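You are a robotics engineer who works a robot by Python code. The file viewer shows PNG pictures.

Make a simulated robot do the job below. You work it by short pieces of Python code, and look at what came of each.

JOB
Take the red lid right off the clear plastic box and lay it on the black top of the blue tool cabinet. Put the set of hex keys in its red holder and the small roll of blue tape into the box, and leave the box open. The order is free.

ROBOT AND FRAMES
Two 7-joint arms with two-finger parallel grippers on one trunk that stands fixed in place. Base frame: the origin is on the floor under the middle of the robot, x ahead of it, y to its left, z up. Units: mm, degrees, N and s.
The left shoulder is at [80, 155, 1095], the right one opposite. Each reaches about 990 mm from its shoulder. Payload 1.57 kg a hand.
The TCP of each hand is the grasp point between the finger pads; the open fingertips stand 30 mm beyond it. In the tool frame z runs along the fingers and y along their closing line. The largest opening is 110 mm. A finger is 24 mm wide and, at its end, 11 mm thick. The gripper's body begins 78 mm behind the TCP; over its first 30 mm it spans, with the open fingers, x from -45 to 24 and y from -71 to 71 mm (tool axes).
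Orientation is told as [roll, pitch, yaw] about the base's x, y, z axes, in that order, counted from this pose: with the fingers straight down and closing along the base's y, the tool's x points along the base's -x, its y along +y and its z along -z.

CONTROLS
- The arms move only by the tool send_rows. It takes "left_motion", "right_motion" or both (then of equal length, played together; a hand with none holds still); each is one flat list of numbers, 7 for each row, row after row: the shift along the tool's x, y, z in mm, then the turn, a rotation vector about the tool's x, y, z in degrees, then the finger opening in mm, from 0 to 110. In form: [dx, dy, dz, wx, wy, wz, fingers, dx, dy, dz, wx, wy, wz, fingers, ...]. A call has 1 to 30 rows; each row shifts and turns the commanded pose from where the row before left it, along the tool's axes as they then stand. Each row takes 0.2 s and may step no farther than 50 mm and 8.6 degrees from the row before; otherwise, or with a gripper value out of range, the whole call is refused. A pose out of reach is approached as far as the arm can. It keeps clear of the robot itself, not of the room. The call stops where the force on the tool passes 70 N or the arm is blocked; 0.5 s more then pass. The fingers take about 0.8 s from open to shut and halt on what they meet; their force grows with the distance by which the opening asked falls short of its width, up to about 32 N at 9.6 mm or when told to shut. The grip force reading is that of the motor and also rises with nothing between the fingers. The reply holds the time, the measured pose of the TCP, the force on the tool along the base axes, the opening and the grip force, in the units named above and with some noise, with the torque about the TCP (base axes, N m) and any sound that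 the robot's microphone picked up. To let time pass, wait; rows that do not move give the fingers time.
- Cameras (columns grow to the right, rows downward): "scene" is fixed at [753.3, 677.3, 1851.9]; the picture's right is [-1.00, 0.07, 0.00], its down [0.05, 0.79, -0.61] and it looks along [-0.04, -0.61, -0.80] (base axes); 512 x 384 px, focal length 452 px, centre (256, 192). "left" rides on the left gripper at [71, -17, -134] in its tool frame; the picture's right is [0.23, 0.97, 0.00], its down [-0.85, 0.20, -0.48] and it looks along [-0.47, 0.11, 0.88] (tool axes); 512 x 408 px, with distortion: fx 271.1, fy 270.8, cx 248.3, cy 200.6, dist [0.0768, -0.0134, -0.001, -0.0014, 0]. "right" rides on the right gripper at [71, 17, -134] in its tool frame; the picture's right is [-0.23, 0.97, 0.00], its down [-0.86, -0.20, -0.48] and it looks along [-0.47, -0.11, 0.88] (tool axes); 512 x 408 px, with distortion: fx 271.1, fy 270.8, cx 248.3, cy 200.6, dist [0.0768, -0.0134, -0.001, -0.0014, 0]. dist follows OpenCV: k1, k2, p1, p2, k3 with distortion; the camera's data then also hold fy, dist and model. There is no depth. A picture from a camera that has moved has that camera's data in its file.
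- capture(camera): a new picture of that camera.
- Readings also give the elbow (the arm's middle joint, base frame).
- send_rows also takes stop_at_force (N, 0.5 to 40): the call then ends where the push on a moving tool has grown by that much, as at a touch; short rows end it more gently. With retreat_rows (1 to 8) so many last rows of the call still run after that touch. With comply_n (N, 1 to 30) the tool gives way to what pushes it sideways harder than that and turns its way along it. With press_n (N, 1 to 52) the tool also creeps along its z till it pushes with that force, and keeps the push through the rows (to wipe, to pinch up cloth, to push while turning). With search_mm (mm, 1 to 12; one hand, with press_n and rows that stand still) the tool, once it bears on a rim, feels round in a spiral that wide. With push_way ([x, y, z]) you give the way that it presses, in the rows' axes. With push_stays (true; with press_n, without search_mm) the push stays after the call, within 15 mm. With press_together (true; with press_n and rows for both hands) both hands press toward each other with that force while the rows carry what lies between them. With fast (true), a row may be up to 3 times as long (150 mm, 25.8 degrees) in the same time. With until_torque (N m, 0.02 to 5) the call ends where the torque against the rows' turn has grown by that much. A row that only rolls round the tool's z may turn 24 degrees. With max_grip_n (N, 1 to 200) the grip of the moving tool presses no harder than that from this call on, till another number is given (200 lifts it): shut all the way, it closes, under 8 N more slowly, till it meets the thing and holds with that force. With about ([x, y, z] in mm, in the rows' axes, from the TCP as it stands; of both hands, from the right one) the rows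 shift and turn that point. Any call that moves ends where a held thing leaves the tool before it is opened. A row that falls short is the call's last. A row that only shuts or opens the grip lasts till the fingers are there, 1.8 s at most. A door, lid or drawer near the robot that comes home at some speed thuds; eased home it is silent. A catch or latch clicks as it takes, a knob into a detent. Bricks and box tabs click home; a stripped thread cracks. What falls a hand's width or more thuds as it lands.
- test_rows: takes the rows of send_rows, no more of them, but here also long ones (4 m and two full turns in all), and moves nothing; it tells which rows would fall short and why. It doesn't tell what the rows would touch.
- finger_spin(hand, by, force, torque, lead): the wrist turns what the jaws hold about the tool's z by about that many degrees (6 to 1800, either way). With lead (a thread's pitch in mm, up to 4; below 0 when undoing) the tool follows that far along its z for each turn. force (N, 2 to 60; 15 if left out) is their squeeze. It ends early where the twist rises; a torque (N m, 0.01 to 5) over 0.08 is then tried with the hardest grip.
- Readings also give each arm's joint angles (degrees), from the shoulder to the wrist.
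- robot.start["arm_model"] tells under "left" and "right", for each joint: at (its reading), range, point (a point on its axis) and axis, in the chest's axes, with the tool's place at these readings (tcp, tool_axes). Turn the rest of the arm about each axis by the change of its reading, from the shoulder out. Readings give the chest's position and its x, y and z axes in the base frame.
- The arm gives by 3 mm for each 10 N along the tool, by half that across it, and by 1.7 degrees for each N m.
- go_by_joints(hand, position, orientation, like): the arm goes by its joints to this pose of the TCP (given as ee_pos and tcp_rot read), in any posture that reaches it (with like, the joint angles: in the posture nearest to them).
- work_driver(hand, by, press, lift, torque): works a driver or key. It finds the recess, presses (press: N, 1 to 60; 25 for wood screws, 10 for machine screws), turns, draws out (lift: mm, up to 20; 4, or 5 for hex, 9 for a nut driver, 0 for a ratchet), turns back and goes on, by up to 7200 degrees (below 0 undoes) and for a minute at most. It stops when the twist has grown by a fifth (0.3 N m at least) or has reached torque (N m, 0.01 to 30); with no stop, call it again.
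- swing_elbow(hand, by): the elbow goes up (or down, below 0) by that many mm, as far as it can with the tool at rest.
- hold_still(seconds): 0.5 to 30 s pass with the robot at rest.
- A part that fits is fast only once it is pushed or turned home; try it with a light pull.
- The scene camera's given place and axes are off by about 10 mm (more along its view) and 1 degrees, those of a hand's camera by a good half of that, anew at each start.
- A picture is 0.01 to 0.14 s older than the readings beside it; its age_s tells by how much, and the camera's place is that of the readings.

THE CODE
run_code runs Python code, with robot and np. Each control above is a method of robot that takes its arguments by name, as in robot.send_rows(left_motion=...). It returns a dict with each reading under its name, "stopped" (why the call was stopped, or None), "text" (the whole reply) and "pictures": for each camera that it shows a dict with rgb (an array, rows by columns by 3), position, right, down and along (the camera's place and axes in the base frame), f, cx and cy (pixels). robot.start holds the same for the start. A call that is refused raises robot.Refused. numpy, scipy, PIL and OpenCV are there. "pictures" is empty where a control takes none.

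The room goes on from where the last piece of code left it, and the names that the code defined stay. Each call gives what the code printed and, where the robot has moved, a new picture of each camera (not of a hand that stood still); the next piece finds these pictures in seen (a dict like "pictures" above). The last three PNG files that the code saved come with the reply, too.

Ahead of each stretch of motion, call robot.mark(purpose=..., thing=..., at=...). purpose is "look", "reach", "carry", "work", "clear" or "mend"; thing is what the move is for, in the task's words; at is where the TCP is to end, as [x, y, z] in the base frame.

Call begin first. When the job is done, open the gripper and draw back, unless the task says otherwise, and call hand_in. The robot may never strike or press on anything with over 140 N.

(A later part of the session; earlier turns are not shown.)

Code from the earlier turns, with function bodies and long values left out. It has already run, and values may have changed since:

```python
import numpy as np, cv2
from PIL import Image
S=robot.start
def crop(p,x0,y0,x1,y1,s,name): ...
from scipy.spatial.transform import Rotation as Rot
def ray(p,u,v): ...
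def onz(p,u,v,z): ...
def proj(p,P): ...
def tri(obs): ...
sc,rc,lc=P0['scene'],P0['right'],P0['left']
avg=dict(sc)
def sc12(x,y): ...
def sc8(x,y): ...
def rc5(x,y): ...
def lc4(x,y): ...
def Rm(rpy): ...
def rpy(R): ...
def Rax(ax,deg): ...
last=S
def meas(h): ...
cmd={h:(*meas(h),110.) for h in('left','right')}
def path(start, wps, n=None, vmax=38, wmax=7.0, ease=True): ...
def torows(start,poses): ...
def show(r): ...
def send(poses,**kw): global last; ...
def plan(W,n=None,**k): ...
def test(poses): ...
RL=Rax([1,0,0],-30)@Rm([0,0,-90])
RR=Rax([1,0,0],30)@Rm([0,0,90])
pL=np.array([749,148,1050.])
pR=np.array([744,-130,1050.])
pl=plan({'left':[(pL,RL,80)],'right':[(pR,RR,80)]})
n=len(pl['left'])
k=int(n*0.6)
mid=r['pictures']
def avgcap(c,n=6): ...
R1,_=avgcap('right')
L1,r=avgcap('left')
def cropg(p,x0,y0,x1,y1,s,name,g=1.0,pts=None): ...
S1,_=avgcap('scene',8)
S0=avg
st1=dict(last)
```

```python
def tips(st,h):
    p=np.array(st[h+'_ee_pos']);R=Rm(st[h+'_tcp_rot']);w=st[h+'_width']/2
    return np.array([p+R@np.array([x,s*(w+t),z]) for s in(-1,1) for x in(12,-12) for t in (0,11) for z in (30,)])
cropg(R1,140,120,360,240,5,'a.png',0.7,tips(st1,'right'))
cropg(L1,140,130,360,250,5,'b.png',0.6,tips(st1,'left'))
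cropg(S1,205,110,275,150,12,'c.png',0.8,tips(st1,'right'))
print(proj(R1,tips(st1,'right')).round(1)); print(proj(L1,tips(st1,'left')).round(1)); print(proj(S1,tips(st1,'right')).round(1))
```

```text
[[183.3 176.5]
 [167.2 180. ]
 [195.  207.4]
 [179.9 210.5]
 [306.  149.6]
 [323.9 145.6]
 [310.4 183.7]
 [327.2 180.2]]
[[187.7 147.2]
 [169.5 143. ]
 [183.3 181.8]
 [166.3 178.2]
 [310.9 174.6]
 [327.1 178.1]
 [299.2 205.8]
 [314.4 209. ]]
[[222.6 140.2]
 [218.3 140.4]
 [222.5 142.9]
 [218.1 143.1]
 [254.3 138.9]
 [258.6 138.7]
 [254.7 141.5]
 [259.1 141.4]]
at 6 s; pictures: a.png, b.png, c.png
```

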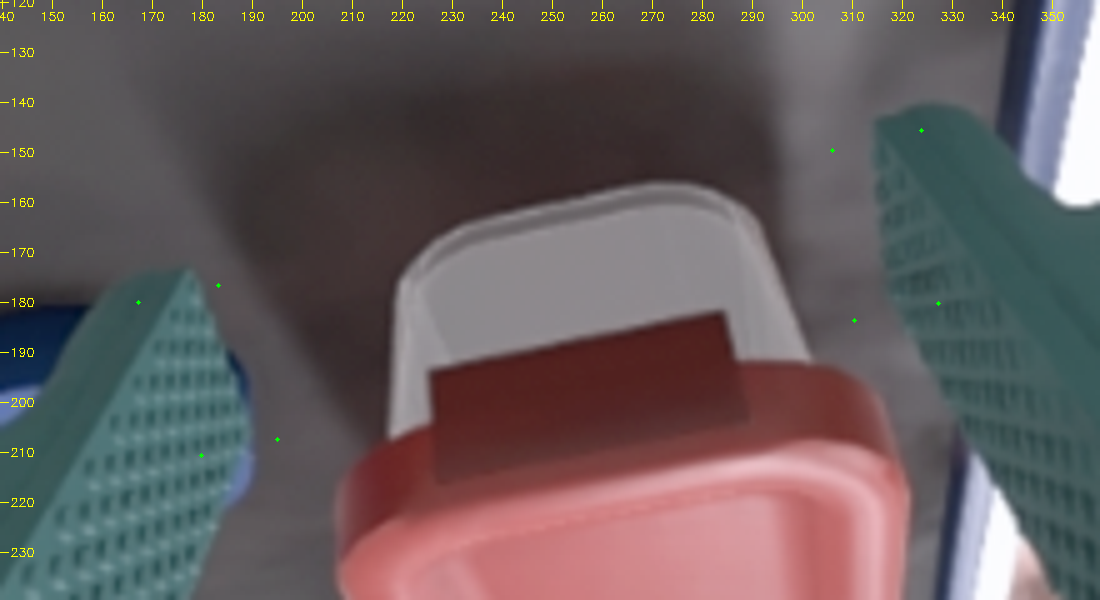

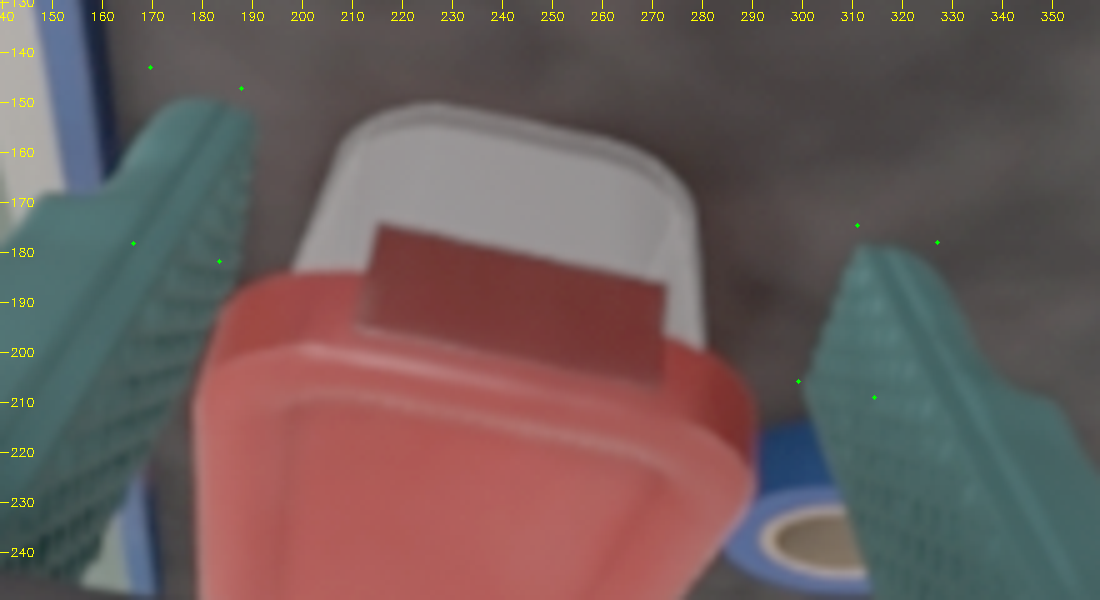

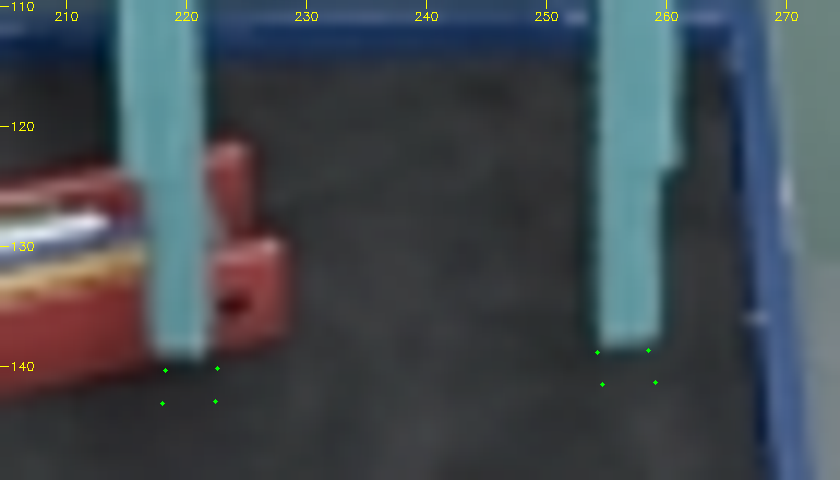

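```python
from scipy.optimize import least_squares
def corr(p,c):
    A=np.stack([p['right'],p['down'],p['along']],1)
    U,_,Vt=np.linalg.svd(A);A=U@Vt
    q=dict(p);q['position']=np.array(p['position'])+A@c[:3]
    B=A@Rot.from_rotvec(np.radians(c[3:6])).as_matrix()
    q['right'],q['down'],q['along']=B.T
    return q
def rrect(cx,cy,yaw,a,b,r,z,n=12):
    # a half-length along y, b half-width along x
    pts=[]
    for k,(sx,sy) in enumerate([(1,1),(-1,1),(-1,-1),(1,-1)]):
        for t in np.linspace(k*np.pi/2,(k+1)*np.pi/2,n):
            pts.append((sx*(b-r)+r*np.cos(t),sy*(a-r)+r*np.sin(t)))
    pts.append(pts[0]);pts=np.array(pts)
    out=[pts[0]]
    for i in range(1,len(pts)):
        m=6 if i%n==0 else 1
        for j in range(1,m+1): out.append(pts[i-1]+(pts[i]-pts[i-1])*j/m)
    pts=np.array(out)
    c,s=np.cos(np.radians(yaw)),np.sin(np.radians(yaw))
    return np.c_[cx+c*pts[:,0]-s*pts[:,1],cy+s*pts[:,0]+c*pts[:,1],np.full(len(pts),z)]
def circ(cx,cy,r,z):
    t=np.linspace(0,2*np.pi,61);return np.c_[cx+r*np.cos(t),cy+r*np.sin(t),np.full(61,z)]
def dcurve(p,C,obs):
    U=proj(p,C);A=U[:-1];D=U[1:]-A;out=[]
    for o in np.array(obs,float):
        t=np.clip(((o-A)*D).sum(1)/((D*D).sum(1)+1e-9),0,1);E=o-(A+t[:,None]*D);d=np.linalg.norm(E,axis=1);i=d.argmin()
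        out.append(d[i]*np.sign(D[i,0]*E[i,1]-D[i,1]*E[i,0]))
    return out
def loc(cx,cy,yaw,x,y,z):
    c,s=np.cos(np.radians(yaw)),np.sin(np.radians(yaw));return np.array([cx+c*x-s*y,cy+s*x+c*y,z])
def cv(x0,y0,s): return lambda *L:[(x0+(x+.5)/s-.5,y0+(y+.5)/s-.5) for x,y in L]
r8=cv(195,145,8);l8=cv(170,140,8);s9=cv(175,110,9);s12=cv(205,140,12);r5=cv(0,0,5);rt=cv(140,120,5);lt=cv(140,130,5);st12=cv(205,110,12);r05=cv(200,180,5);l04=cv(0,170,4)
names=dict(bx=748,by=8,byaw=0,la=86,lb=51,lr=22,lzt=1024,lzb=1012,tw=25,tzt=1018,tzb=1000,ba=72,bb=38,br=16,zt=962,
 px=855,py=-36,pr=32,pz=981,pri=20,hx=825,hy=-200,hyaw=12,hl=53,hw=17,hz=987,rv=43,rz=975,
 c1x=655,c1y=-280,c2x=664,c2y=397,cz=970,sx=-20,sz=-80,sa=28,sb=50,fx=11,fz=30)
keys=list(names)
extra=[]
def resid(x,det=False):
    cs,cl,cr=x[:6],x[6:12],x[12:18];m=type('M',(),dict(zip(keys,x[18:])))
    s=corr(S0,cs);l0=corr(lc,cl);l1=corr(L1,cl);r0=corr(rc,cr);r1=corr(R1,cr)
    res={}
    def pt(n,p,P,o,w=1): res[n]=list(((proj(p,np.array(P,float))-np.array(o))*w).ravel())
    def cu(n,p,C,o,w=1): res[n]=list(np.array(dcurve(p,C,o))*w)
    res['prior']=list(cs/[8,8,15,1,1,1])+list(cl/[5,5,10,.6,.6,.6])+list(cr/[5,5,10,.6,.6,.6])+[(m.fx-11.5)/1,(m.fz-30)/0.7]
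    def tp(st,h,L):
        p=np.array(st[h+'_ee_pos']);R=Rm(st[h+'_tcp_rot']);return [p+R@np.array(v) for v in L]
    F=lambda w:[(m.fx,-w,m.fz),(m.fx,w,m.fz),(-m.fx,-w,m.fz),(-m.fx,w,m.fz)]
    pt('rtip',r1,tp(st1,'right',F(40.1)),rt((190,268),(875,120),(250,440),(892,305)),.7)
    pt('ltip',l1,tp(st1,'left',F(40)),lt((252,115),(858,247),(232,270),(805,390)),.7)
    pt('rtip0',r0,tp(S,'right',F(55)[:2]),[(155,179),(341,138)],.5)
    pt('ltip0',l0,tp(S,'left',F(55)[:2]),[(167,148),(332,184)],.5)
    pt('stip',s,tp(st1,'right',[(-m.fx,-45.6,m.fz),(-m.fx,45.6,m.fz)]),st12((178,359),(630,349)),1.5)
    Sx=[(m.sx,y,m.sz) for y in(-m.sb,-m.sa,m.sa,m.sb)]
    pt('rscr',r1,tp(st1,'right',Sx),[(1,349),(97,335),(360,291.5),(489,273)],.3)
    pt('lscr',l1,tp(st1,'left',Sx),[(80,257),(169,271),(359,305),(433,319)],.3)
    B=lambda x,y,z:loc(m.bx,m.by,m.byaw,x,y,z)
    pt('rtab',r1,[B(m.tw,-m.la-.5,m.tzb),B(-m.tw,-m.la-.5,m.tzb),B(m.tw,-m.la-.5,m.tzt),B(-m.tw,-m.la-.5,m.tzt)],r8((245,394),(718,295),(260,577),(760,477)))
    pt('ltab',l1,[B(-m.tw,m.la+.5,m.tzb),B(m.tw,m.la+.5,m.tzb),B(-m.tw,m.la+.5,m.tzt),B(m.tw,m.la+.5,m.tzt)],l8((367,273),(829,375),(333,443),(820,545)))
    pt('stab',s,[B(m.tw,m.la+.5,m.tzb),B(-m.tw,m.la+.5,m.tzb),B(m.tw,m.la+.5,m.tzt),B(-m.tw,m.la+.5,m.tzt)],s12((301,911),(563,903),(299,846),(565,838)),2)
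    top=rrect(m.bx,m.by,m.byaw,m.la,m.lb,m.lr,m.lzt);bot=rrect(m.bx,m.by,m.byaw,m.la,m.lb,m.lr,m.lzb)
    cu('rtop',r1,top,r8((108,750),(230,900),(345,1040),(1015,600),(1005,770),(994,940),(190,635),(880,507)),.7)
    cu('rbot',r1,bot,r8((110,565),(170,512),(240,487),(750,378),(860,380),(940,405),(975,450)))
    cu('ltop',l1,top,l8((69,580),(72,730),(77,880),(940,755),(850,870),(760,990),(160,482),(900,605)),.7)
    cu('lbot',l1,bot,l8((120,415),(180,368),(260,354),(340,357),(830,457),(900,487),(960,545)))
    cu('stop',s,top,s12((420,143),(300,148),(545,145),(200,190),(625,190),(158,300),(160,500),(162,720),(661,280),(678,500),(690,700)),2)
    cu('sbot',s,bot,s12((230,862),(285,872),(620,852)),1.5)
    bb=rrect(m.bx,m.by,m.byaw,m.ba,m.bb,m.br,m.zt+1)
    cu('rbb',r1,bb,r8((205,235),(260,182),(330,152),(450,122),(600,91),(700,103),(765,145)))
    cu('lbb',l1,bb,l8((310,148),(370,103),(450,84),(600,112),(740,145),(810,178),(865,230)))
    cu('sbb',s,bb,s12((430,975),(330,968),(275,940),(540,962),(590,925)),2)
    cu('r0bb',r0,bb,r05((762,225),(800,196),(860,182)),1)
    cu('l0bb',l0,bb,l04((570,194),(610,200),(640,222)),1)
    cu('r0bot',r0,bot,r05((800,272),(850,246),(910,236)),1)
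    cu('l0bot',l0,bot,l04((540,233),(590,242),(625,265)),1)
    T=circ(m.px,m.py,m.pr,m.pz);Tb=circ(m.px,m.py,m.pr,m.zt);Ti=circ(m.px,m.py,m.pri,m.pz)
    cu('sT',s,T,s9((76,630),(311,625),(195,537),(190,720),(110,562),(280,562)),2)
    cu('sTb',s,Tb,s9((190,768),(125,748),(262,742)),2)
    cu('sTi',s,Ti,s9((117,630),(270,624),(195,566),(192,688)),2)
    cu('lT',l1,T,l8((918,800),(960,845),(1100,871),(1080,699),(985,716)))
    cu('lTb',l1,Tb,l8((1050,597),(990,607)))
    cu('lTi',l1,Ti,l8((977,782),(1100,728),(1100,843)))
    cu('rT',r1,T,r5((624,1055),(660,1010),(730,987),(953,1065),(935,1103)))
    cu('rTb',r1,Tb,r5((780,905),(700,915),(655,945)))
    H=lambda x,y,z:loc(m.hx,m.hy,m.hyaw,x,y,z)
    pt('sH',s,[H(m.hl,-m.hw,m.hz),H(-m.hl,-m.hw,m.hz),H(m.hl,m.hw,m.hz),H(-m.hl,m.hw,m.hz),H(m.hl,m.hw,m.zt),H(-m.hl,m.hw,m.zt),H(m.rv,m.hw,m.rz),H(-m.rv,m.hw,m.rz)],s9((106,172),(455,105),(128,258),(487,188),(140,326),(487,250),(176,284),(445,229)),1.2)
    pt('rH',r1,[H(m.hl,m.hw,m.hz),H(-m.hl,m.hw,m.hz)],r5((85,660),(818,240)),.4)
    pt('lH',l1,[H(m.hl,m.hw,m.zt),H(m.rv,m.hw,m.rz)],l8((972,963),(909,1018)),1)
    pt('l0H',l0,[H(-m.hl,m.hw,m.zt),H(-m.rv,m.hw,m.rz)],l04((45,207),(32,244)),1)
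    pt('r0H',r0,[H(-m.hl,m.hw,m.zt),H(-m.hl,-m.hw,m.zt)],r05((440,390),(355,416)),.6)
    pt('c1s',s,[(m.c1x,m.c1y,m.cz)],[(268,109.5)],.7);pt('c1r',r0,[(m.c1x,m.c1y,m.cz)],[(222,221.5)],.7)
    pt('c2s',s,[(m.c2x,m.c2y,m.cz)],[(291.5,351)],.5);pt('c2l',l0,[(m.c2x,m.c2y,m.cz)],[(326.5,233)],.5)
    for f in extra: f(m,cs,cl,cr,pt,cu,res)
    if det: return res
    return np.concatenate([np.array(v) for v in res.values()])
x0=np.r_[np.zeros(12),0,0,15,0,0,0,[names[k] for k in keys]]
def fit(x0):
    global CS,CL,CR,M,X
    f=least_squares(resid,x0,loss='soft_l1',f_scale=1.,x_scale='jac',max_nfev=60);X=f.x
    CS,CL,CR=X[:6],X[6:12],X[12:18];M=dict(zip(keys,X[18:]))
    sd=np.sqrt(np.diag(np.linalg.pinv(f.jac.T@f.jac)))
    print(CS.round(1),CL.round(1),CR.round(1))
    print({k:f'{v:.1f}±{s:.1f}' for (k,v),s in zip(M.items(),sd[18:])})
    print({k:round(float(np.sqrt(np.mean(np.square(v)))),1) for k,v in resid(X,True).items()})
fit(x0)
```

```text
[-1.6  5.6 20.  -0.1  0.2 -1.2] [ 0.5 -1.2 -4.   0.2 -0.4  0. ] [-2.   0.6 15.2 -0.1  0.6 -0. ]
{'bx': '745.8±0.4', 'by': '17.2±0.5', 'byaw': '-0.0±0.2', 'la': '84.3±0.9', 'lb': '49.0±0.4', 'lr': '29.6±2.0', 'lzt': '1025.0±0.9', 'lzb': '1010.9±0.9', 'tw': '24.3±0.3', 'tzt': '1022.4±1.0', 'tzb': '1001.4±1.0', 'ba': '71.7±1.1', 'bb': '36.6±1.1', 'br': '24.5±2.9', 'zt': '960.1±1.0', 'px': '850.0±0.8', 'py': '-23.4±0.9', 'pr': '31.6±0.4', 'pz': '978.8±0.9', 'pri': '20.8±0.6', 'hx': '824.3±1.0', 'hy': '-183.1±1.4', 'hyaw': '13.8±0.7', 'hl': '52.3±0.7', 'hw': '17.9±1.2', 'hz': '986.8±1.6', 'rv': '39.8±1.1', 'rz': '973.1±1.6', 'c1x': '656.9±3.0', 'c1y': '-277.6±3.0', 'c2x': '659.0±3.3', 'c2y': '396.0±3.3', 'cz': '967.6±4.2', 'sx': '24.7±1.7', 'sz': '-86.7±1.8', 'sa': '24.3±1.0', 'sb': '44.0±1.7', 'fx': '11.7±0.4', 'fz': '30.0±0.7'}
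{'prior': 0.6, 'rtip': 0.9, 'ltip': 0.4, 'rtip0': 0.5, 'ltip0': 0.9, 'stip': 1.0, 'rscr': 0.9, 'lscr': 0.3, 'rtab': 0.2, 'ltab': 0.4, 'stab': 0.2, 'rtop': 0.4, 'rbot': 0.3, 'ltop': 0.4, 'lbot': 0.3, 'stop': 0.3, 'sbot': 0.5, 'rbb': 0.2, 'lbb': 0.3, 'sbb': 0.4, 'r0bb': 0.8, 'l0bb': 0.2, 'r0bot': 0.2, 'l0bot': 0.6, 'sT': 0.5, 'sTb': 0.9, 'sTi': 0.3, 'lT': 0.5, 'lTb': 0.2, 'lTi': 0.3, 'rT': 0.4, 'rTb': 0.6, 'sH': 0.2, 'rH': 0.4, 'lH': 0.2, 'l0H': 0.5, 'r0H': 0.3, 'c1s': 0.3, 'c1r': 0.1, 'c2s': 0.2, 'c2l': 0.2}
at 6 s; pictures: none, as the robot has not moved
```

```python
def rebase():
    for h in cmd: cmd[h]=(*meas(h),cmd[h][2])
rebase()
RLv=Rm([0,0,-90])
robot.mark(purpose='reach',thing='red lid',at=[746,17,1039])
pl=plan({'left':[(np.array([746,85,1076.]),Rax([1,0,0],-13)@RLv,104),(np.array([746,17,1066.]),RLv,110)]},vmax=28,wmax=6)
print(len(pl['left']))
r=send(pl)
```

```text
8
t 8.0 stopped None
left [745.8, 15.9, 1064.6] [-0.1, -0.3, -90.3] F [-0.4, -0.8, 0.3] T [-0.01, -0.01, 0.0] w 108.8 0.1 el [403.9, 110.8, 1317.2] q [-13.9, 52.0, 1.0, 47.5, -9.5, 82.7, -74.2]
right [744.6, -131.7, 1052.0] [0.0, -30.0, 89.8] F [0.0, 0.5, 0.1] T [-0.04, -0.03, 0.02] w 80.5 0.1 el [393.7, -250.3, 1317.3] q [12.3, 48.3, 13.5, 57.0, 11.0, 76.6, -95.7]
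  | left joints allow a turn about the tool's z of: [110.0, -270.0]
at 8 s; pictures: scene, left
```

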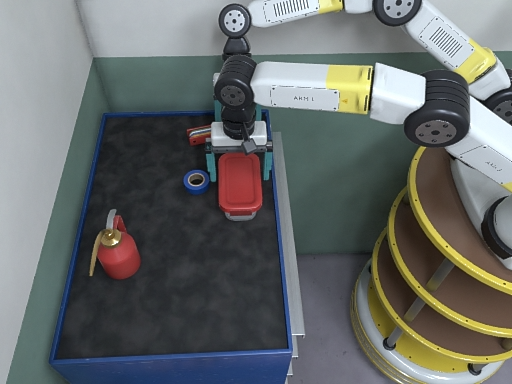

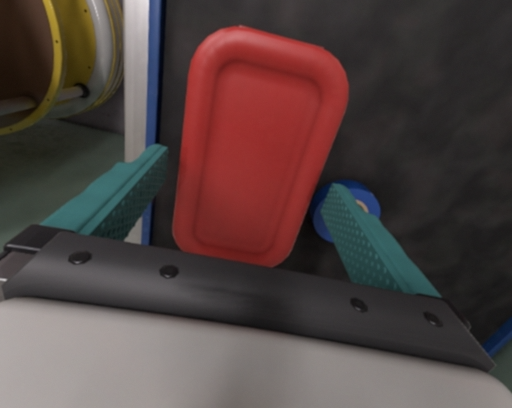

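```python
L2,_=avgcap('left',4); R2,_=avgcap('right',4); st2=dict(last)
m=type('M',(),M)
top=rrect(m.bx,m.by,m.byaw,m.la,m.lb,m.lr,m.lzt)
cropg(corr(L2,CL),140,10,400,290,4,'a.png',0.7,np.vstack([top,tips(st2,'left'),circ(m.px,m.py,m.pr,m.pz)[::3]]))
cropg(corr(R2,CR),180,140,350,290,6,'b.png',0.8,np.vstack([tips(st2,'left')]))
```

```text
at 8 s; pictures: a.png, b.png
```

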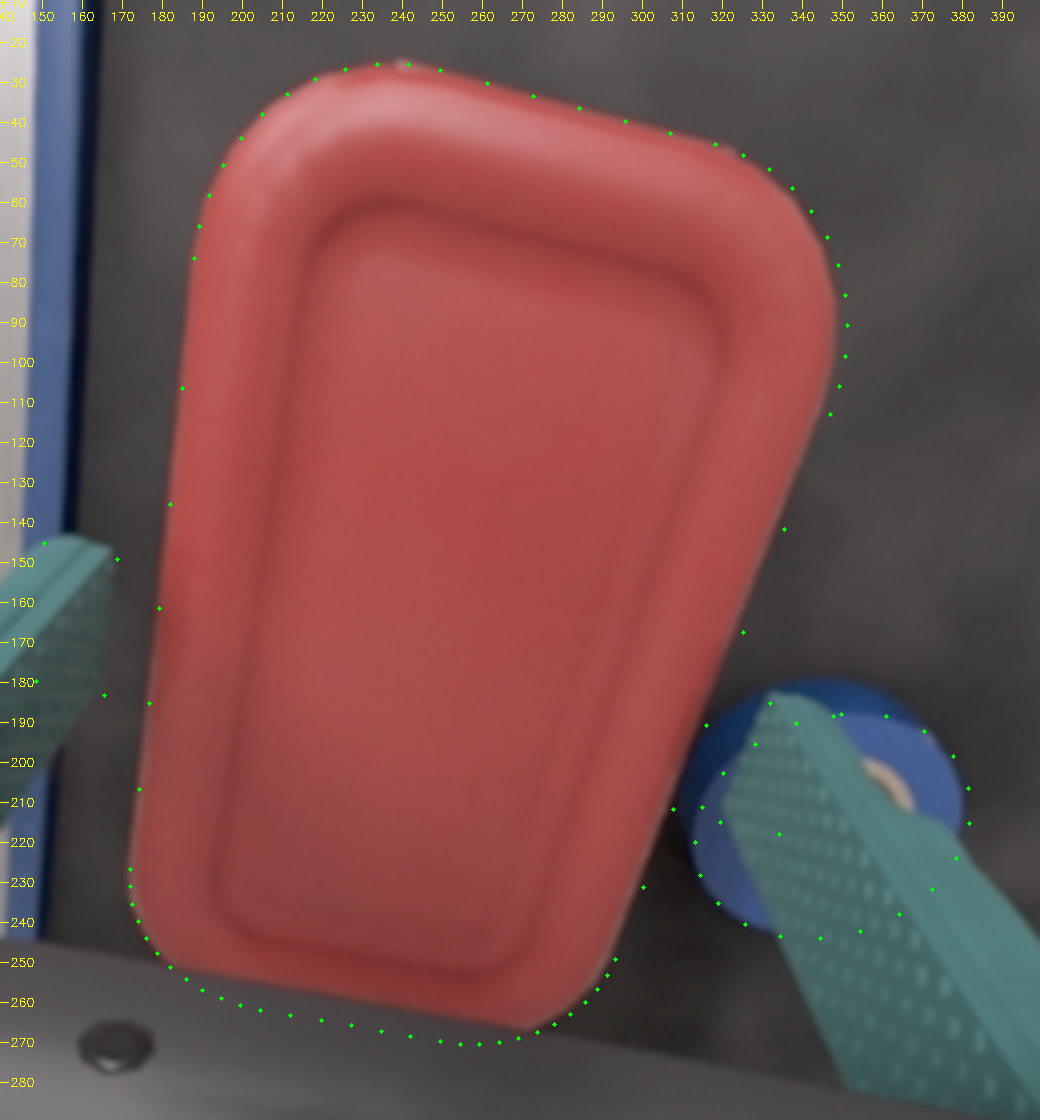

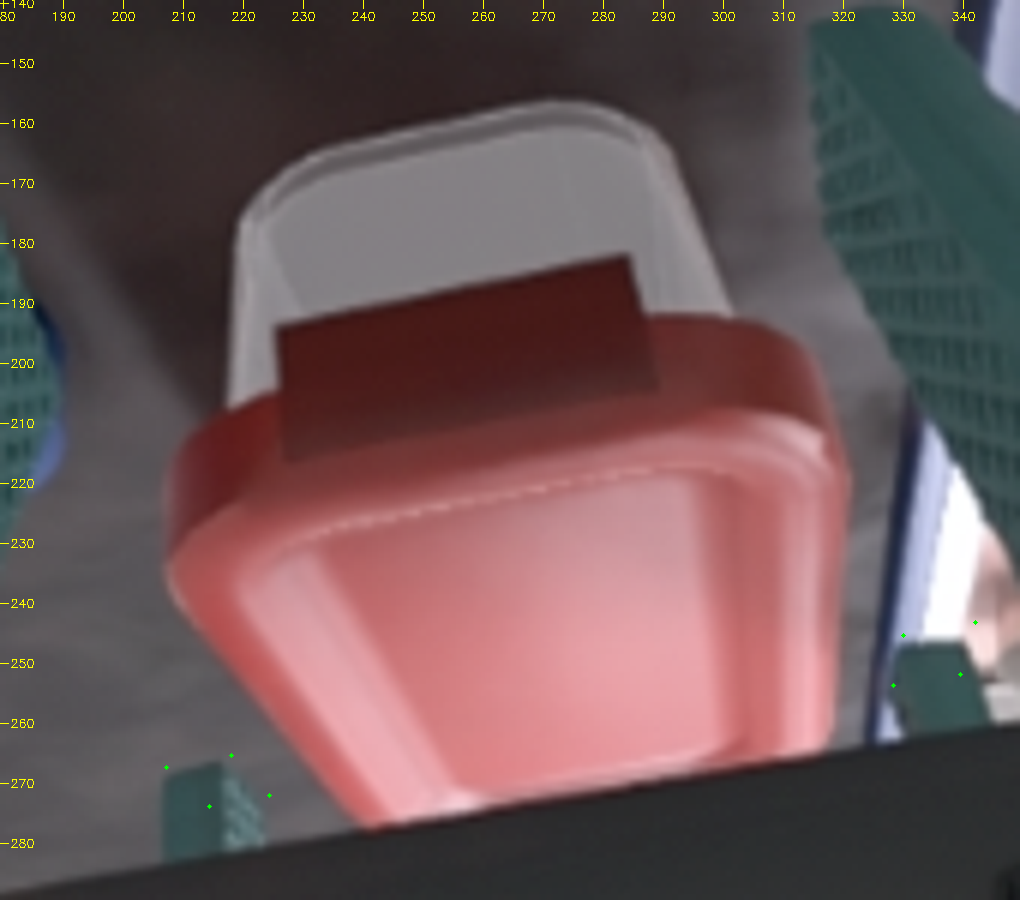

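```python
rebase()
pg=np.array([745.2,17,1039.])
pl=plan({'left':[(pg,RLv,110)]},n=3)
r=send(pl,stop_at_force=8)
if not r['stopped']:
    r=send({'left':[(pg,RLv,85)]},max_grip_n=15)
    if 92<r['left_width']<102:
        robot.mark(purpose='carry',thing='red lid',at=[755,235,1000])
        r=send({'left':[(pg+[0,0,z],RLv,85) for z in (3,8,14,20)]},stop_at_force=10)
        R3,_=avgcap('right',3)
        cropg(R3,180,130,350,290,6,'b.png',0.8)
```

```text
t 10.1 stopped None
left [744.9, 16.2, 1038.3] [0.0, 0.2, -90.1] F [-0.4, -0.2, -0.4] T [-0.01, 0.0, -0.02] w 108.8 0.0 el [404.8, 108.5, 1313.5] q [-13.8, 52.3, 0.8, 51.3, -9.9, 78.8, -73.7]
right [744.6, -131.8, 1051.9] [0.0, -30.0, 89.8] F [0.2, -0.3, 1.0] T [-0.01, 0.02, 0.01] w 80.5 0.1 el [393.7, -250.3, 1317.3] q [12.3, 48.3, 13.5, 57.0, 11.0, 76.6, -95.7]
  | left joints allow a turn about the tool's z of: [110.0, -270.0]
t 11.3 stopped None
left [744.4, 16.5, 1038.1] [0.1, 0.3, -90.1] F [-0.1, 0.3, 1.1] T [-0.05, -0.06, -0.01] w 97.4 13.0 el [403.5, 108.7, 1314.9] q [-13.9, 52.1, 0.8, 51.7, -10.0, 78.5, -73.7]
right [744.7, -131.8, 1051.9] [0.0, -30.0, 89.8] F [-0.1, 0.6, 0.5] T [0.01, -0.02, -0.01] w 80.5 0.0 el [393.7, -250.3, 1317.3] q [12.3, 48.3, 13.5, 57.0, 11.0, 76.6, -95.7]
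  | left joints allow a turn about the tool's z of: [110.0, -270.0]
t 12.7 stopped None
left [746.1, 15.8, 1060.1] [0.0, 0.3, -90.1] F [0.5, 0.0, -1.3] T [0.01, -0.03, 0.02] w 97.4 13.0 el [405.6, 107.9, 1317.1] q [-14.2, 52.2, 0.9, 47.9, -10.0, 82.2, -73.9]
right [744.7, -131.8, 1051.9] [0.0, -30.0, 89.8] F [0.6, -0.3, -0.3] T [-0.01, 0.01, 0.01] w 80.5 0.1 el [393.7, -250.3, 1317.3] q [12.3, 48.3, 13.5, 57.0, 11.0, 76.6, -95.7]
  | left joints allow a turn about the tool's z of: [110.0, -270.0]
at 13 s; pictures: scene, left, b.png
```

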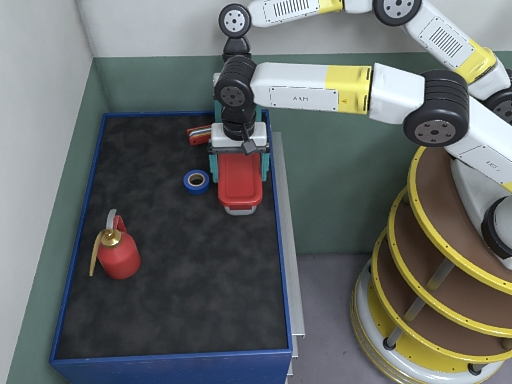

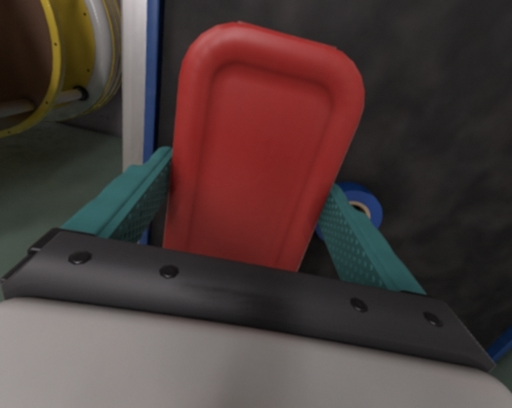

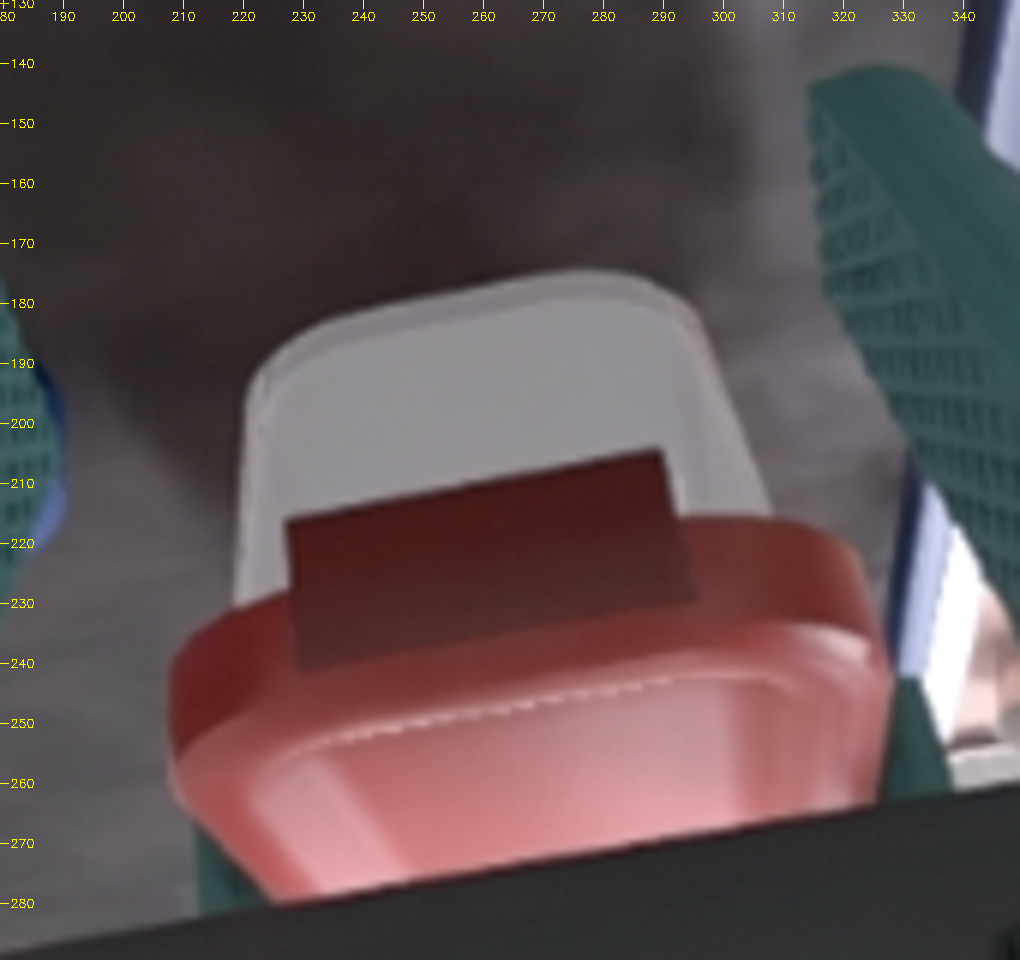

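```python
L3,_=avgcap('left',12); R3,_=avgcap('right',12); S3,_=avgcap('scene',12); st3=dict(last)
cropg(L3,205,5,365,85,7,'a.png',0.7)
cropg(R3,205,190,335,262,9,'b.png',0.5)
cropg(S3,210,180,270,225,16,'c.png',0.7)
```

```text
at 13 s; pictures: a.png, b.png, c.png
```

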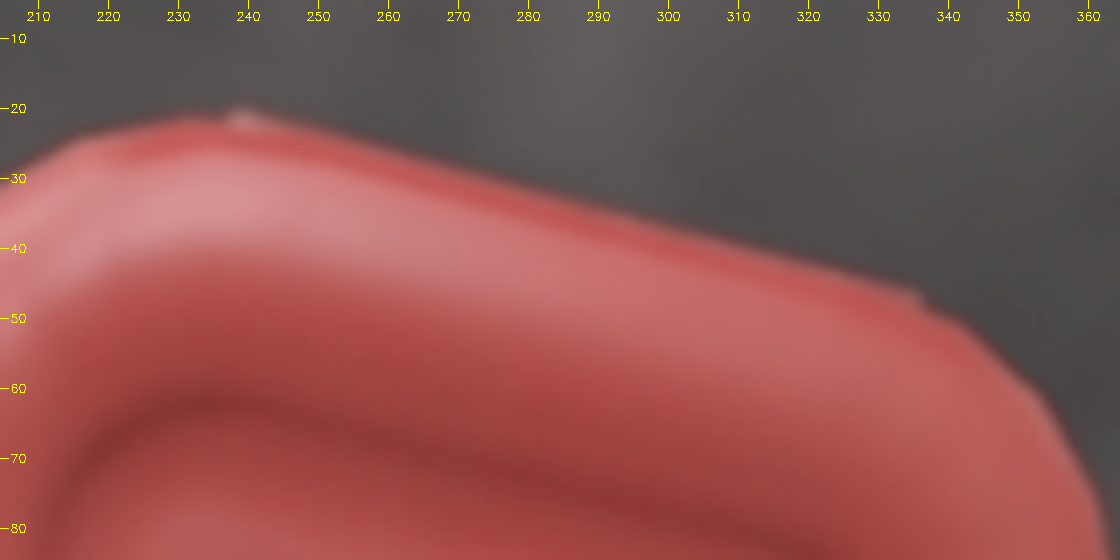

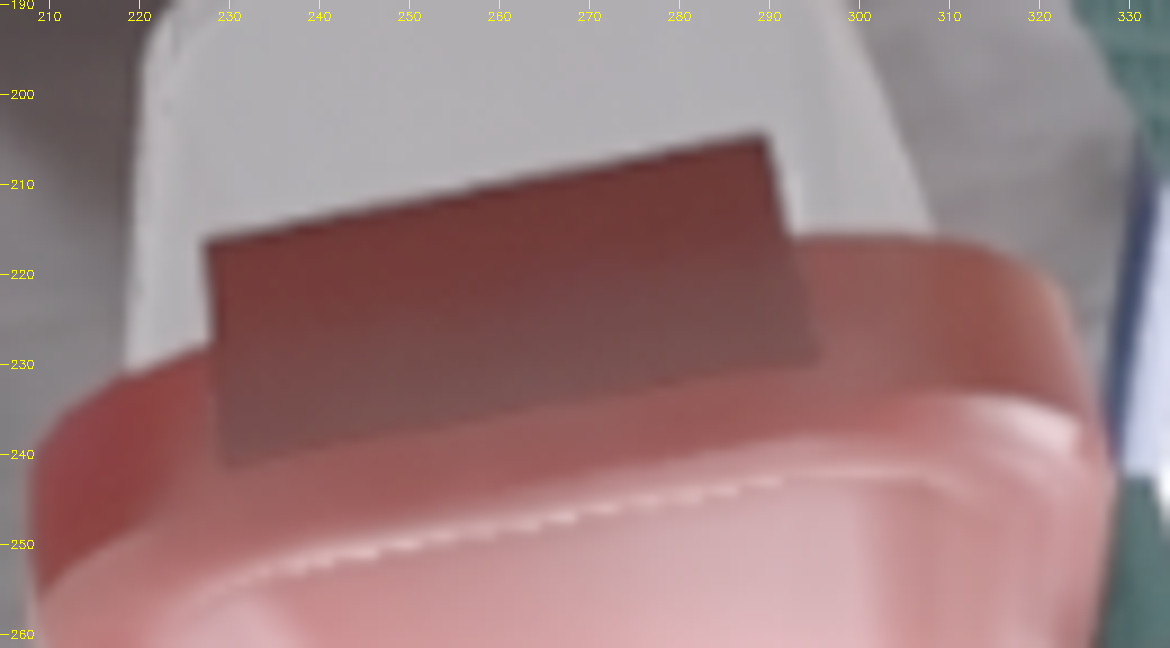

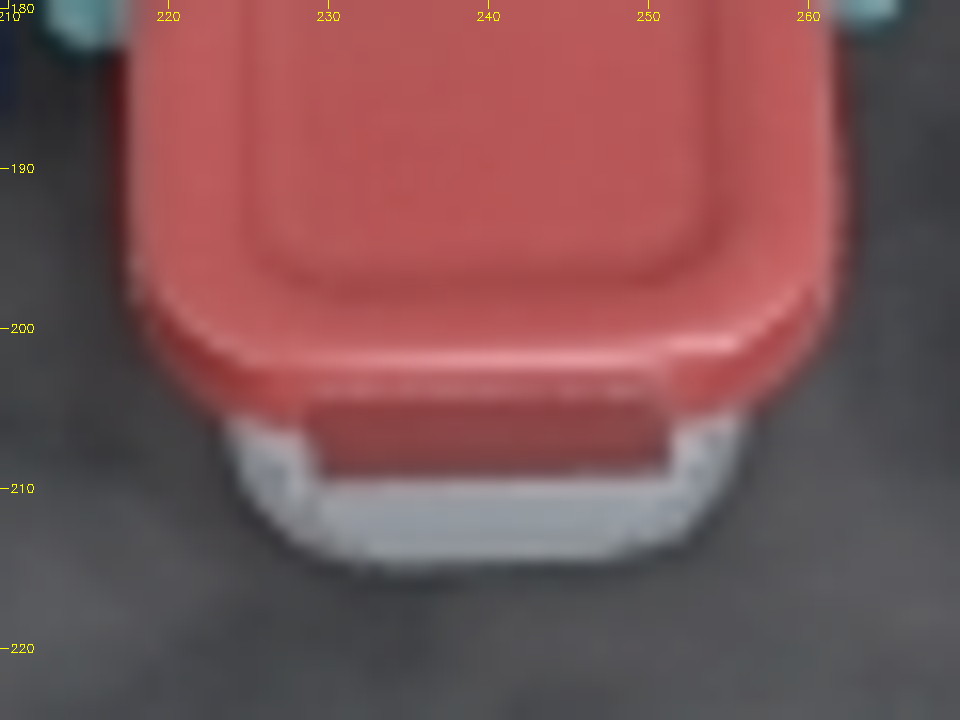

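```python
rebase()
RB=Rax([1,0,0],60)@Rm([0,0,90])
pB=np.array([745.0,-47.2,990.3]); pre=pB-32*RB[:,2]
robot.mark(purpose='reach',thing='clear plastic box',at=pB.tolist())
pl=plan({'left':[(np.array([744.8,16.5,1038.8]),RLv,85)],'right':[(np.array([745,-108,1024.]),Rax([1,0,0],48)@Rm([0,0,90]),98),(pre,RB,100)]},vmax=22,wmax=5)
print(len(pl['right'])); test(pl)
r=send(pl)
```

```text
9
every row is in reach
t 15.4 stopped stopped in row 7 (right hand): the arm was blocked; the commanded pose is now the measured one
left [744.5, 19.0, 1046.2] [-0.1, -0.1, -90.1] F [0.7, 0.4, -1.0] T [-0.01, -0.03, 0.04] w 97.4 12.3 el [401.5, 111.4, 1315.3] q [-13.5, 51.8, 1.1, 50.8, -9.8, 79.6, -73.9]
right [743.1, -97.8, 1025.6] [-0.5, -49.4, 91.1] F [-0.1, 0.6, 0.3] T [0.0, 0.02, 0.02] w 100.1 0.0 el [403.9, -279.2, 1286.2] q [17.1, 53.0, 16.2, 60.6, 28.0, 74.8, -106.9]
  | left joints allow a turn about the tool's z of: [110.0, -270.0]
  | right joints allow a turn about the tool's z of: [290.0, -100.0]
  | the right forearm leant on something, up to 62 N
  | hardest press of base, trunk or arm so far: 57 N
  | stops so far: 1
  | stopped in row 7 (right hand): the arm was blocked; the commanded pose is now the measured one
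at 15 s; hardest press of base, trunk or arm so far: 57 N; pictures: scene, right, left
```

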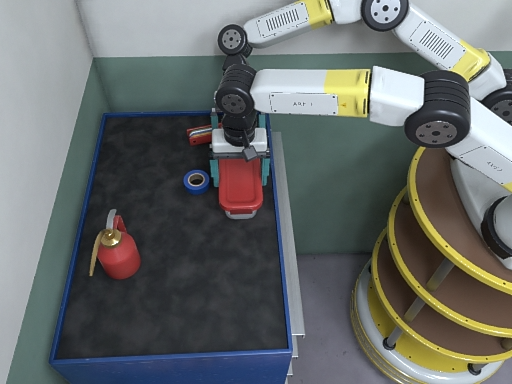

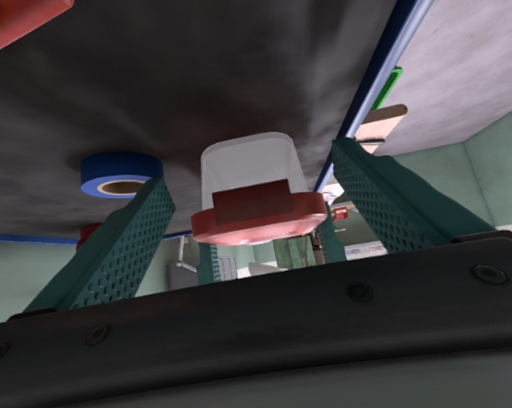

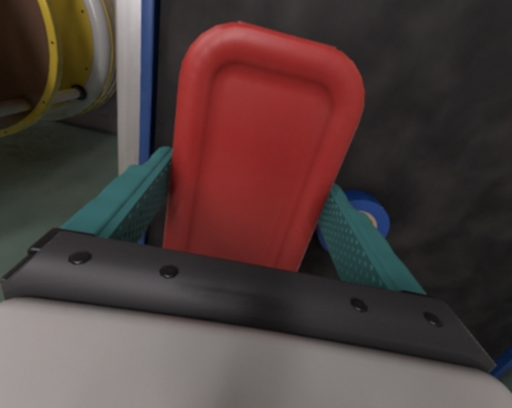

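```python
rebase()
RB=Rax([1,0,0],55)@Rm([0,0,90])
pB=np.array([744.8,-43.0,991.8])
robot.mark(purpose='mend',thing='right arm clear of the wall',at=[744.8,-68,1008])
pl=plan({'left':[(np.array([744.8,27,1038.8]),RLv,85)],'right':[(np.array([744.8,-68,1008.]),Rax([1,0,0],49.5)@Rm([0,0,90]),104)]},n=4)
r=send(pl)
if not r['stopped']:
    r=robot.swing_elbow(hand='right',by=10); last=r; show(r)
```

```text
t 16.7 stopped None
left [745.3, 25.8, 1038.6] [-0.1, 0.0, -90.1] F [0.3, -0.3, -1.9] T [0.0, 0.01, 0.03] w 97.4 12.8 el [403.9, 113.4, 1320.5] q [-12.9, 51.6, 1.1, 52.4, -9.9, 78.2, -74.4]
right [743.9, -70.0, 1008.2] [-0.2, -49.5, 90.5] F [0.1, 0.8, -0.2] T [-0.01, -0.03, 0.0] w 103.3 0.1 el [410.8, -265.3, 1282.2] q [15.6, 53.6, 16.7, 63.3, 28.4, 70.5, -106.7]
  | left joints allow a turn about the tool's z of: [110.0, -270.0]
  | right joints allow a turn about the tool's z of: [290.0, -100.0]
  | hardest press of base, trunk or arm so far: 57 N
  | stops so far: 1
t 17.5 stopped None
left [745.8, 26.2, 1038.5] [-0.1, -0.1, -90.1] F [0.2, -0.7, -1.1] T [0.01, 0.03, -0.05] w 97.4 12.4 el [401.7, 114.9, 1314.7] q [-12.8, 51.7, 1.1, 52.1, -9.9, 78.4, -74.4]
right [744.6, -69.3, 1009.0] [0.0, -49.5, 90.2] F [-0.2, 0.7, -0.4] T [-0.04, -0.01, -0.01] w 103.3 0.0 el [409.8, -255.9, 1285.2] q [12.7, 53.2, 10.7, 63.1, 33.4, 72.1, -109.0]
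  | hardest press of base, trunk or arm so far: 57 N
  | stops so far: 1
at 18 s; hardest press of base, trunk or arm so far: 57 N; pictures: scene, right, left
```

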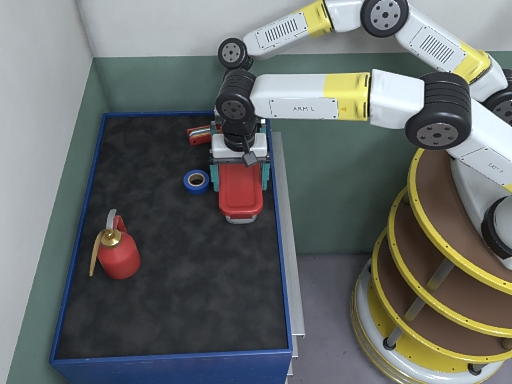

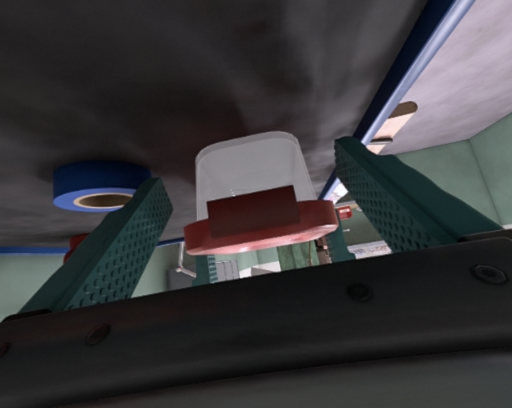

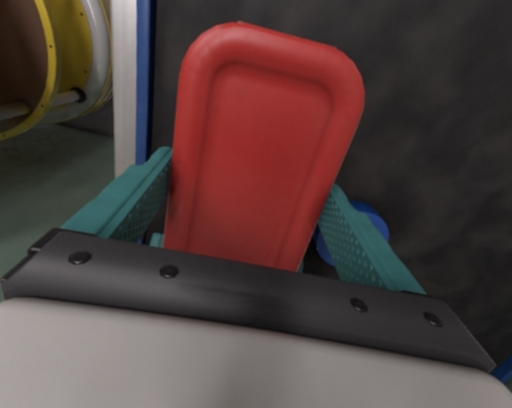

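```python
R4,_=avgcap('right',8); st4=dict(last)
by=26.6
pts=np.vstack([rrect(746.5,by,0,m.la,m.lb,m.lr,m.lzb)[::2],rrect(746.5,by,0,m.ba,m.bb,m.br,m.zt+1)[::2],circ(m.px,m.py,m.pr,m.zt)[::4]])
cropg(corr(R4,CR),140,115,360,270,5,'a.png',0.7,pts)
cropg(corr(R4,CR),180,120,345,265,7,'b.png',0.6)
```

```text
at 18 s; hardest press of base, trunk or arm so far: 57 N; pictures: a.png, b.png
```

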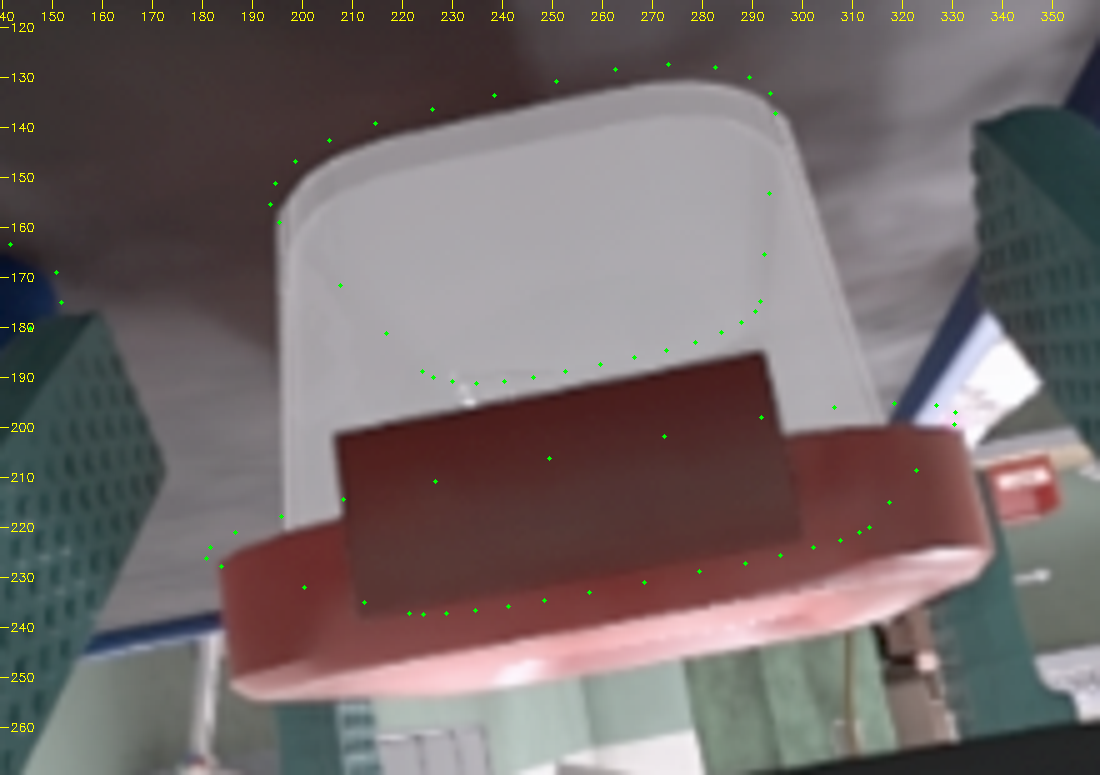

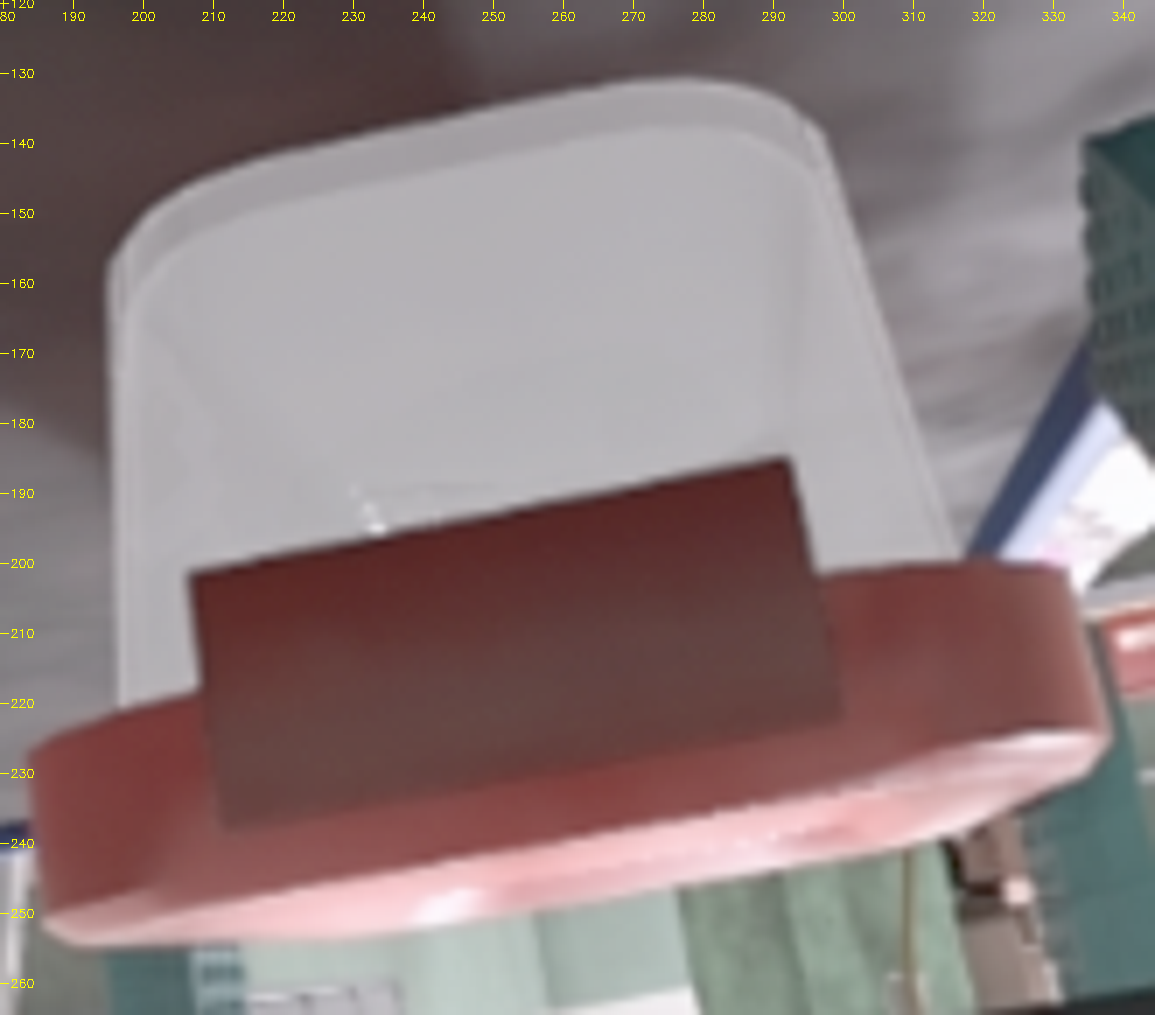

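```python
rebase()
pB=np.array([745.6,-42.5,992.2])
robot.mark(purpose='reach',thing='clear plastic box',at=pB.tolist())
pl=plan({'left':[(np.array([745.6,26.5,1037.6]),RLv,85)],'right':[(pB,RB,100)]},n=4)
r=send(pl,stop_at_force=10)
if not r['stopped']:
    r=send({'right':[(pB,RB,60)]},max_grip_n=200)
```

```text
t 19.6 stopped None
left [745.4, 25.8, 1038.1] [0.2, 0.0, -90.2] F [0.3, 0.0, 0.8] T [0.08, -0.09, -0.02] w 97.4 12.3 el [403.8, 116.7, 1317.4] q [-13.0, 51.5, 1.0, 52.5, -10.0, 78.0, -74.3]
right [746.3, -40.9, 991.8] [0.3, -55.0, 89.5] F [0.5, 0.4, -0.4] T [0.01, 0.01, 0.01] w 100.2 0.0 el [417.1, -255.9, 1269.7] q [13.5, 56.0, 13.7, 64.3, 36.8, 69.6, -111.2]
  | left joints allow a turn about the tool's z of: [110.0, -270.0]
  | right joints allow a turn about the tool's z of: [290.0, -100.0]
  | hardest press of base, trunk or arm so far: 57 N
  | stops so far: 1
t 20.1 stopped None
left [745.7, 25.8, 1038.1] [0.3, 0.0, -90.1] F [1.3, -1.1, 1.3] T [-0.02, -0.04, 0.05] w 97.4 12.5 el [403.8, 116.7, 1317.4] q [-13.0, 51.5, 1.0, 52.6, -10.0, 77.8, -74.2]
right [745.7, -41.3, 992.0] [0.5, -55.1, 89.7] F [-2.2, 0.4, 0.4] T [-0.02, -0.01, 0.06] w 77.3 32.1 el [416.6, -257.5, 1268.3] q [13.5, 56.0, 13.8, 64.5, 36.8, 69.7, -111.3]
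  | right joints allow a turn about the tool's z of: [290.0, -100.0]
  | hardest press of base, trunk or arm so far: 57 N
  | stops so far: 1
at 20 s; hardest press of base, trunk or arm so far: 57 N; pictures: scene, right
```

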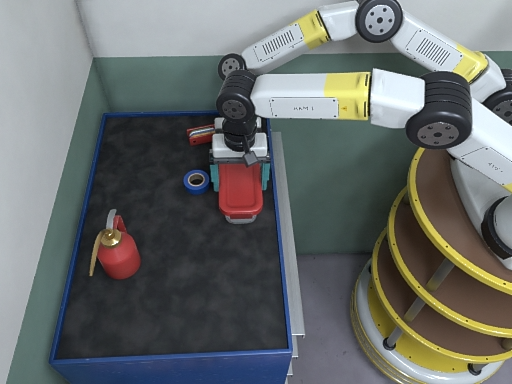

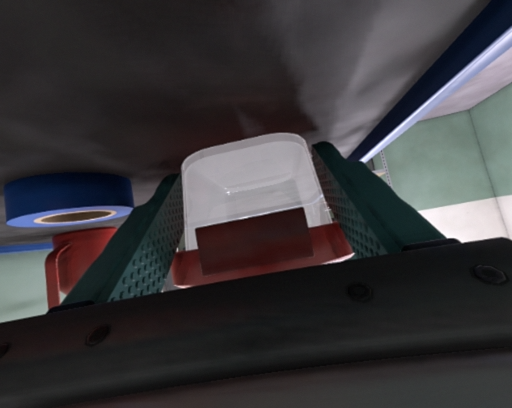

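```python
p,R,_=cmd['left']
robot.mark(purpose='work',thing='red lid',at=(p+[0,0,16]).tolist())
r=send({'left':[(p,R,80)]},max_grip_n=200)
r=send({'left':[(p+[0,0,z],R,80) for z in (2,4,6,8,10,13,16)]},stop_at_force=22)
R5,_=avgcap('right',3); cropg(R5,150,115,380,305,5,'a.png',0.7)
```

```text
t 20.7 stopped None
left [745.6, 25.9, 1038.1] [0.3, 0.0, -90.0] F [2.1, -0.6, 1.8] T [-0.02, -0.04, -0.01] w 96.9 31.6 el [404.8, 116.3, 1322.6] q [-13.0, 51.4, 1.0, 52.7, -10.0, 77.8, -74.2]
right [745.7, -41.2, 992.0] [0.4, -55.1, 89.7] F [-1.6, 0.6, 0.4] T [-0.04, 0.01, 0.07] w 77.3 32.5 el [417.9, -256.4, 1268.3] q [13.5, 56.0, 13.8, 64.5, 36.8, 69.7, -111.3]
  | left joints allow a turn about the tool's z of: [110.0, -270.0]
  | hardest press of base, trunk or arm so far: 57 N
  | stops so far: 1
t 22.6 stopped None
left [744.5, 25.7, 1051.8] [0.2, 0.1, -90.1] F [-0.2, 0.3, -0.7] T [-0.03, 0.0, -0.03] w 96.8 30.6 el [400.2, 116.1, 1318.4] q [-13.1, 51.2, 1.1, 50.8, -10.0, 80.0, -74.4]
right [746.2, -41.5, 991.9] [0.5, -55.1, 89.4] F [0.2, 0.3, 0.1] T [0.03, 0.04, 0.02] w 77.3 32.0 el [417.9, -256.4, 1268.3] q [13.6, 56.0, 13.8, 64.4, 36.9, 69.7, -111.2]
  | left joints allow a turn about the tool's z of: [110.0, -270.0]
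  | heard: pop
  | hardest press of base, trunk or arm so far: 57 N
  | stops so far: 1
at 23 s; hardest press of base, trunk or arm so far: 57 N; pictures: scene, left, a.png
```

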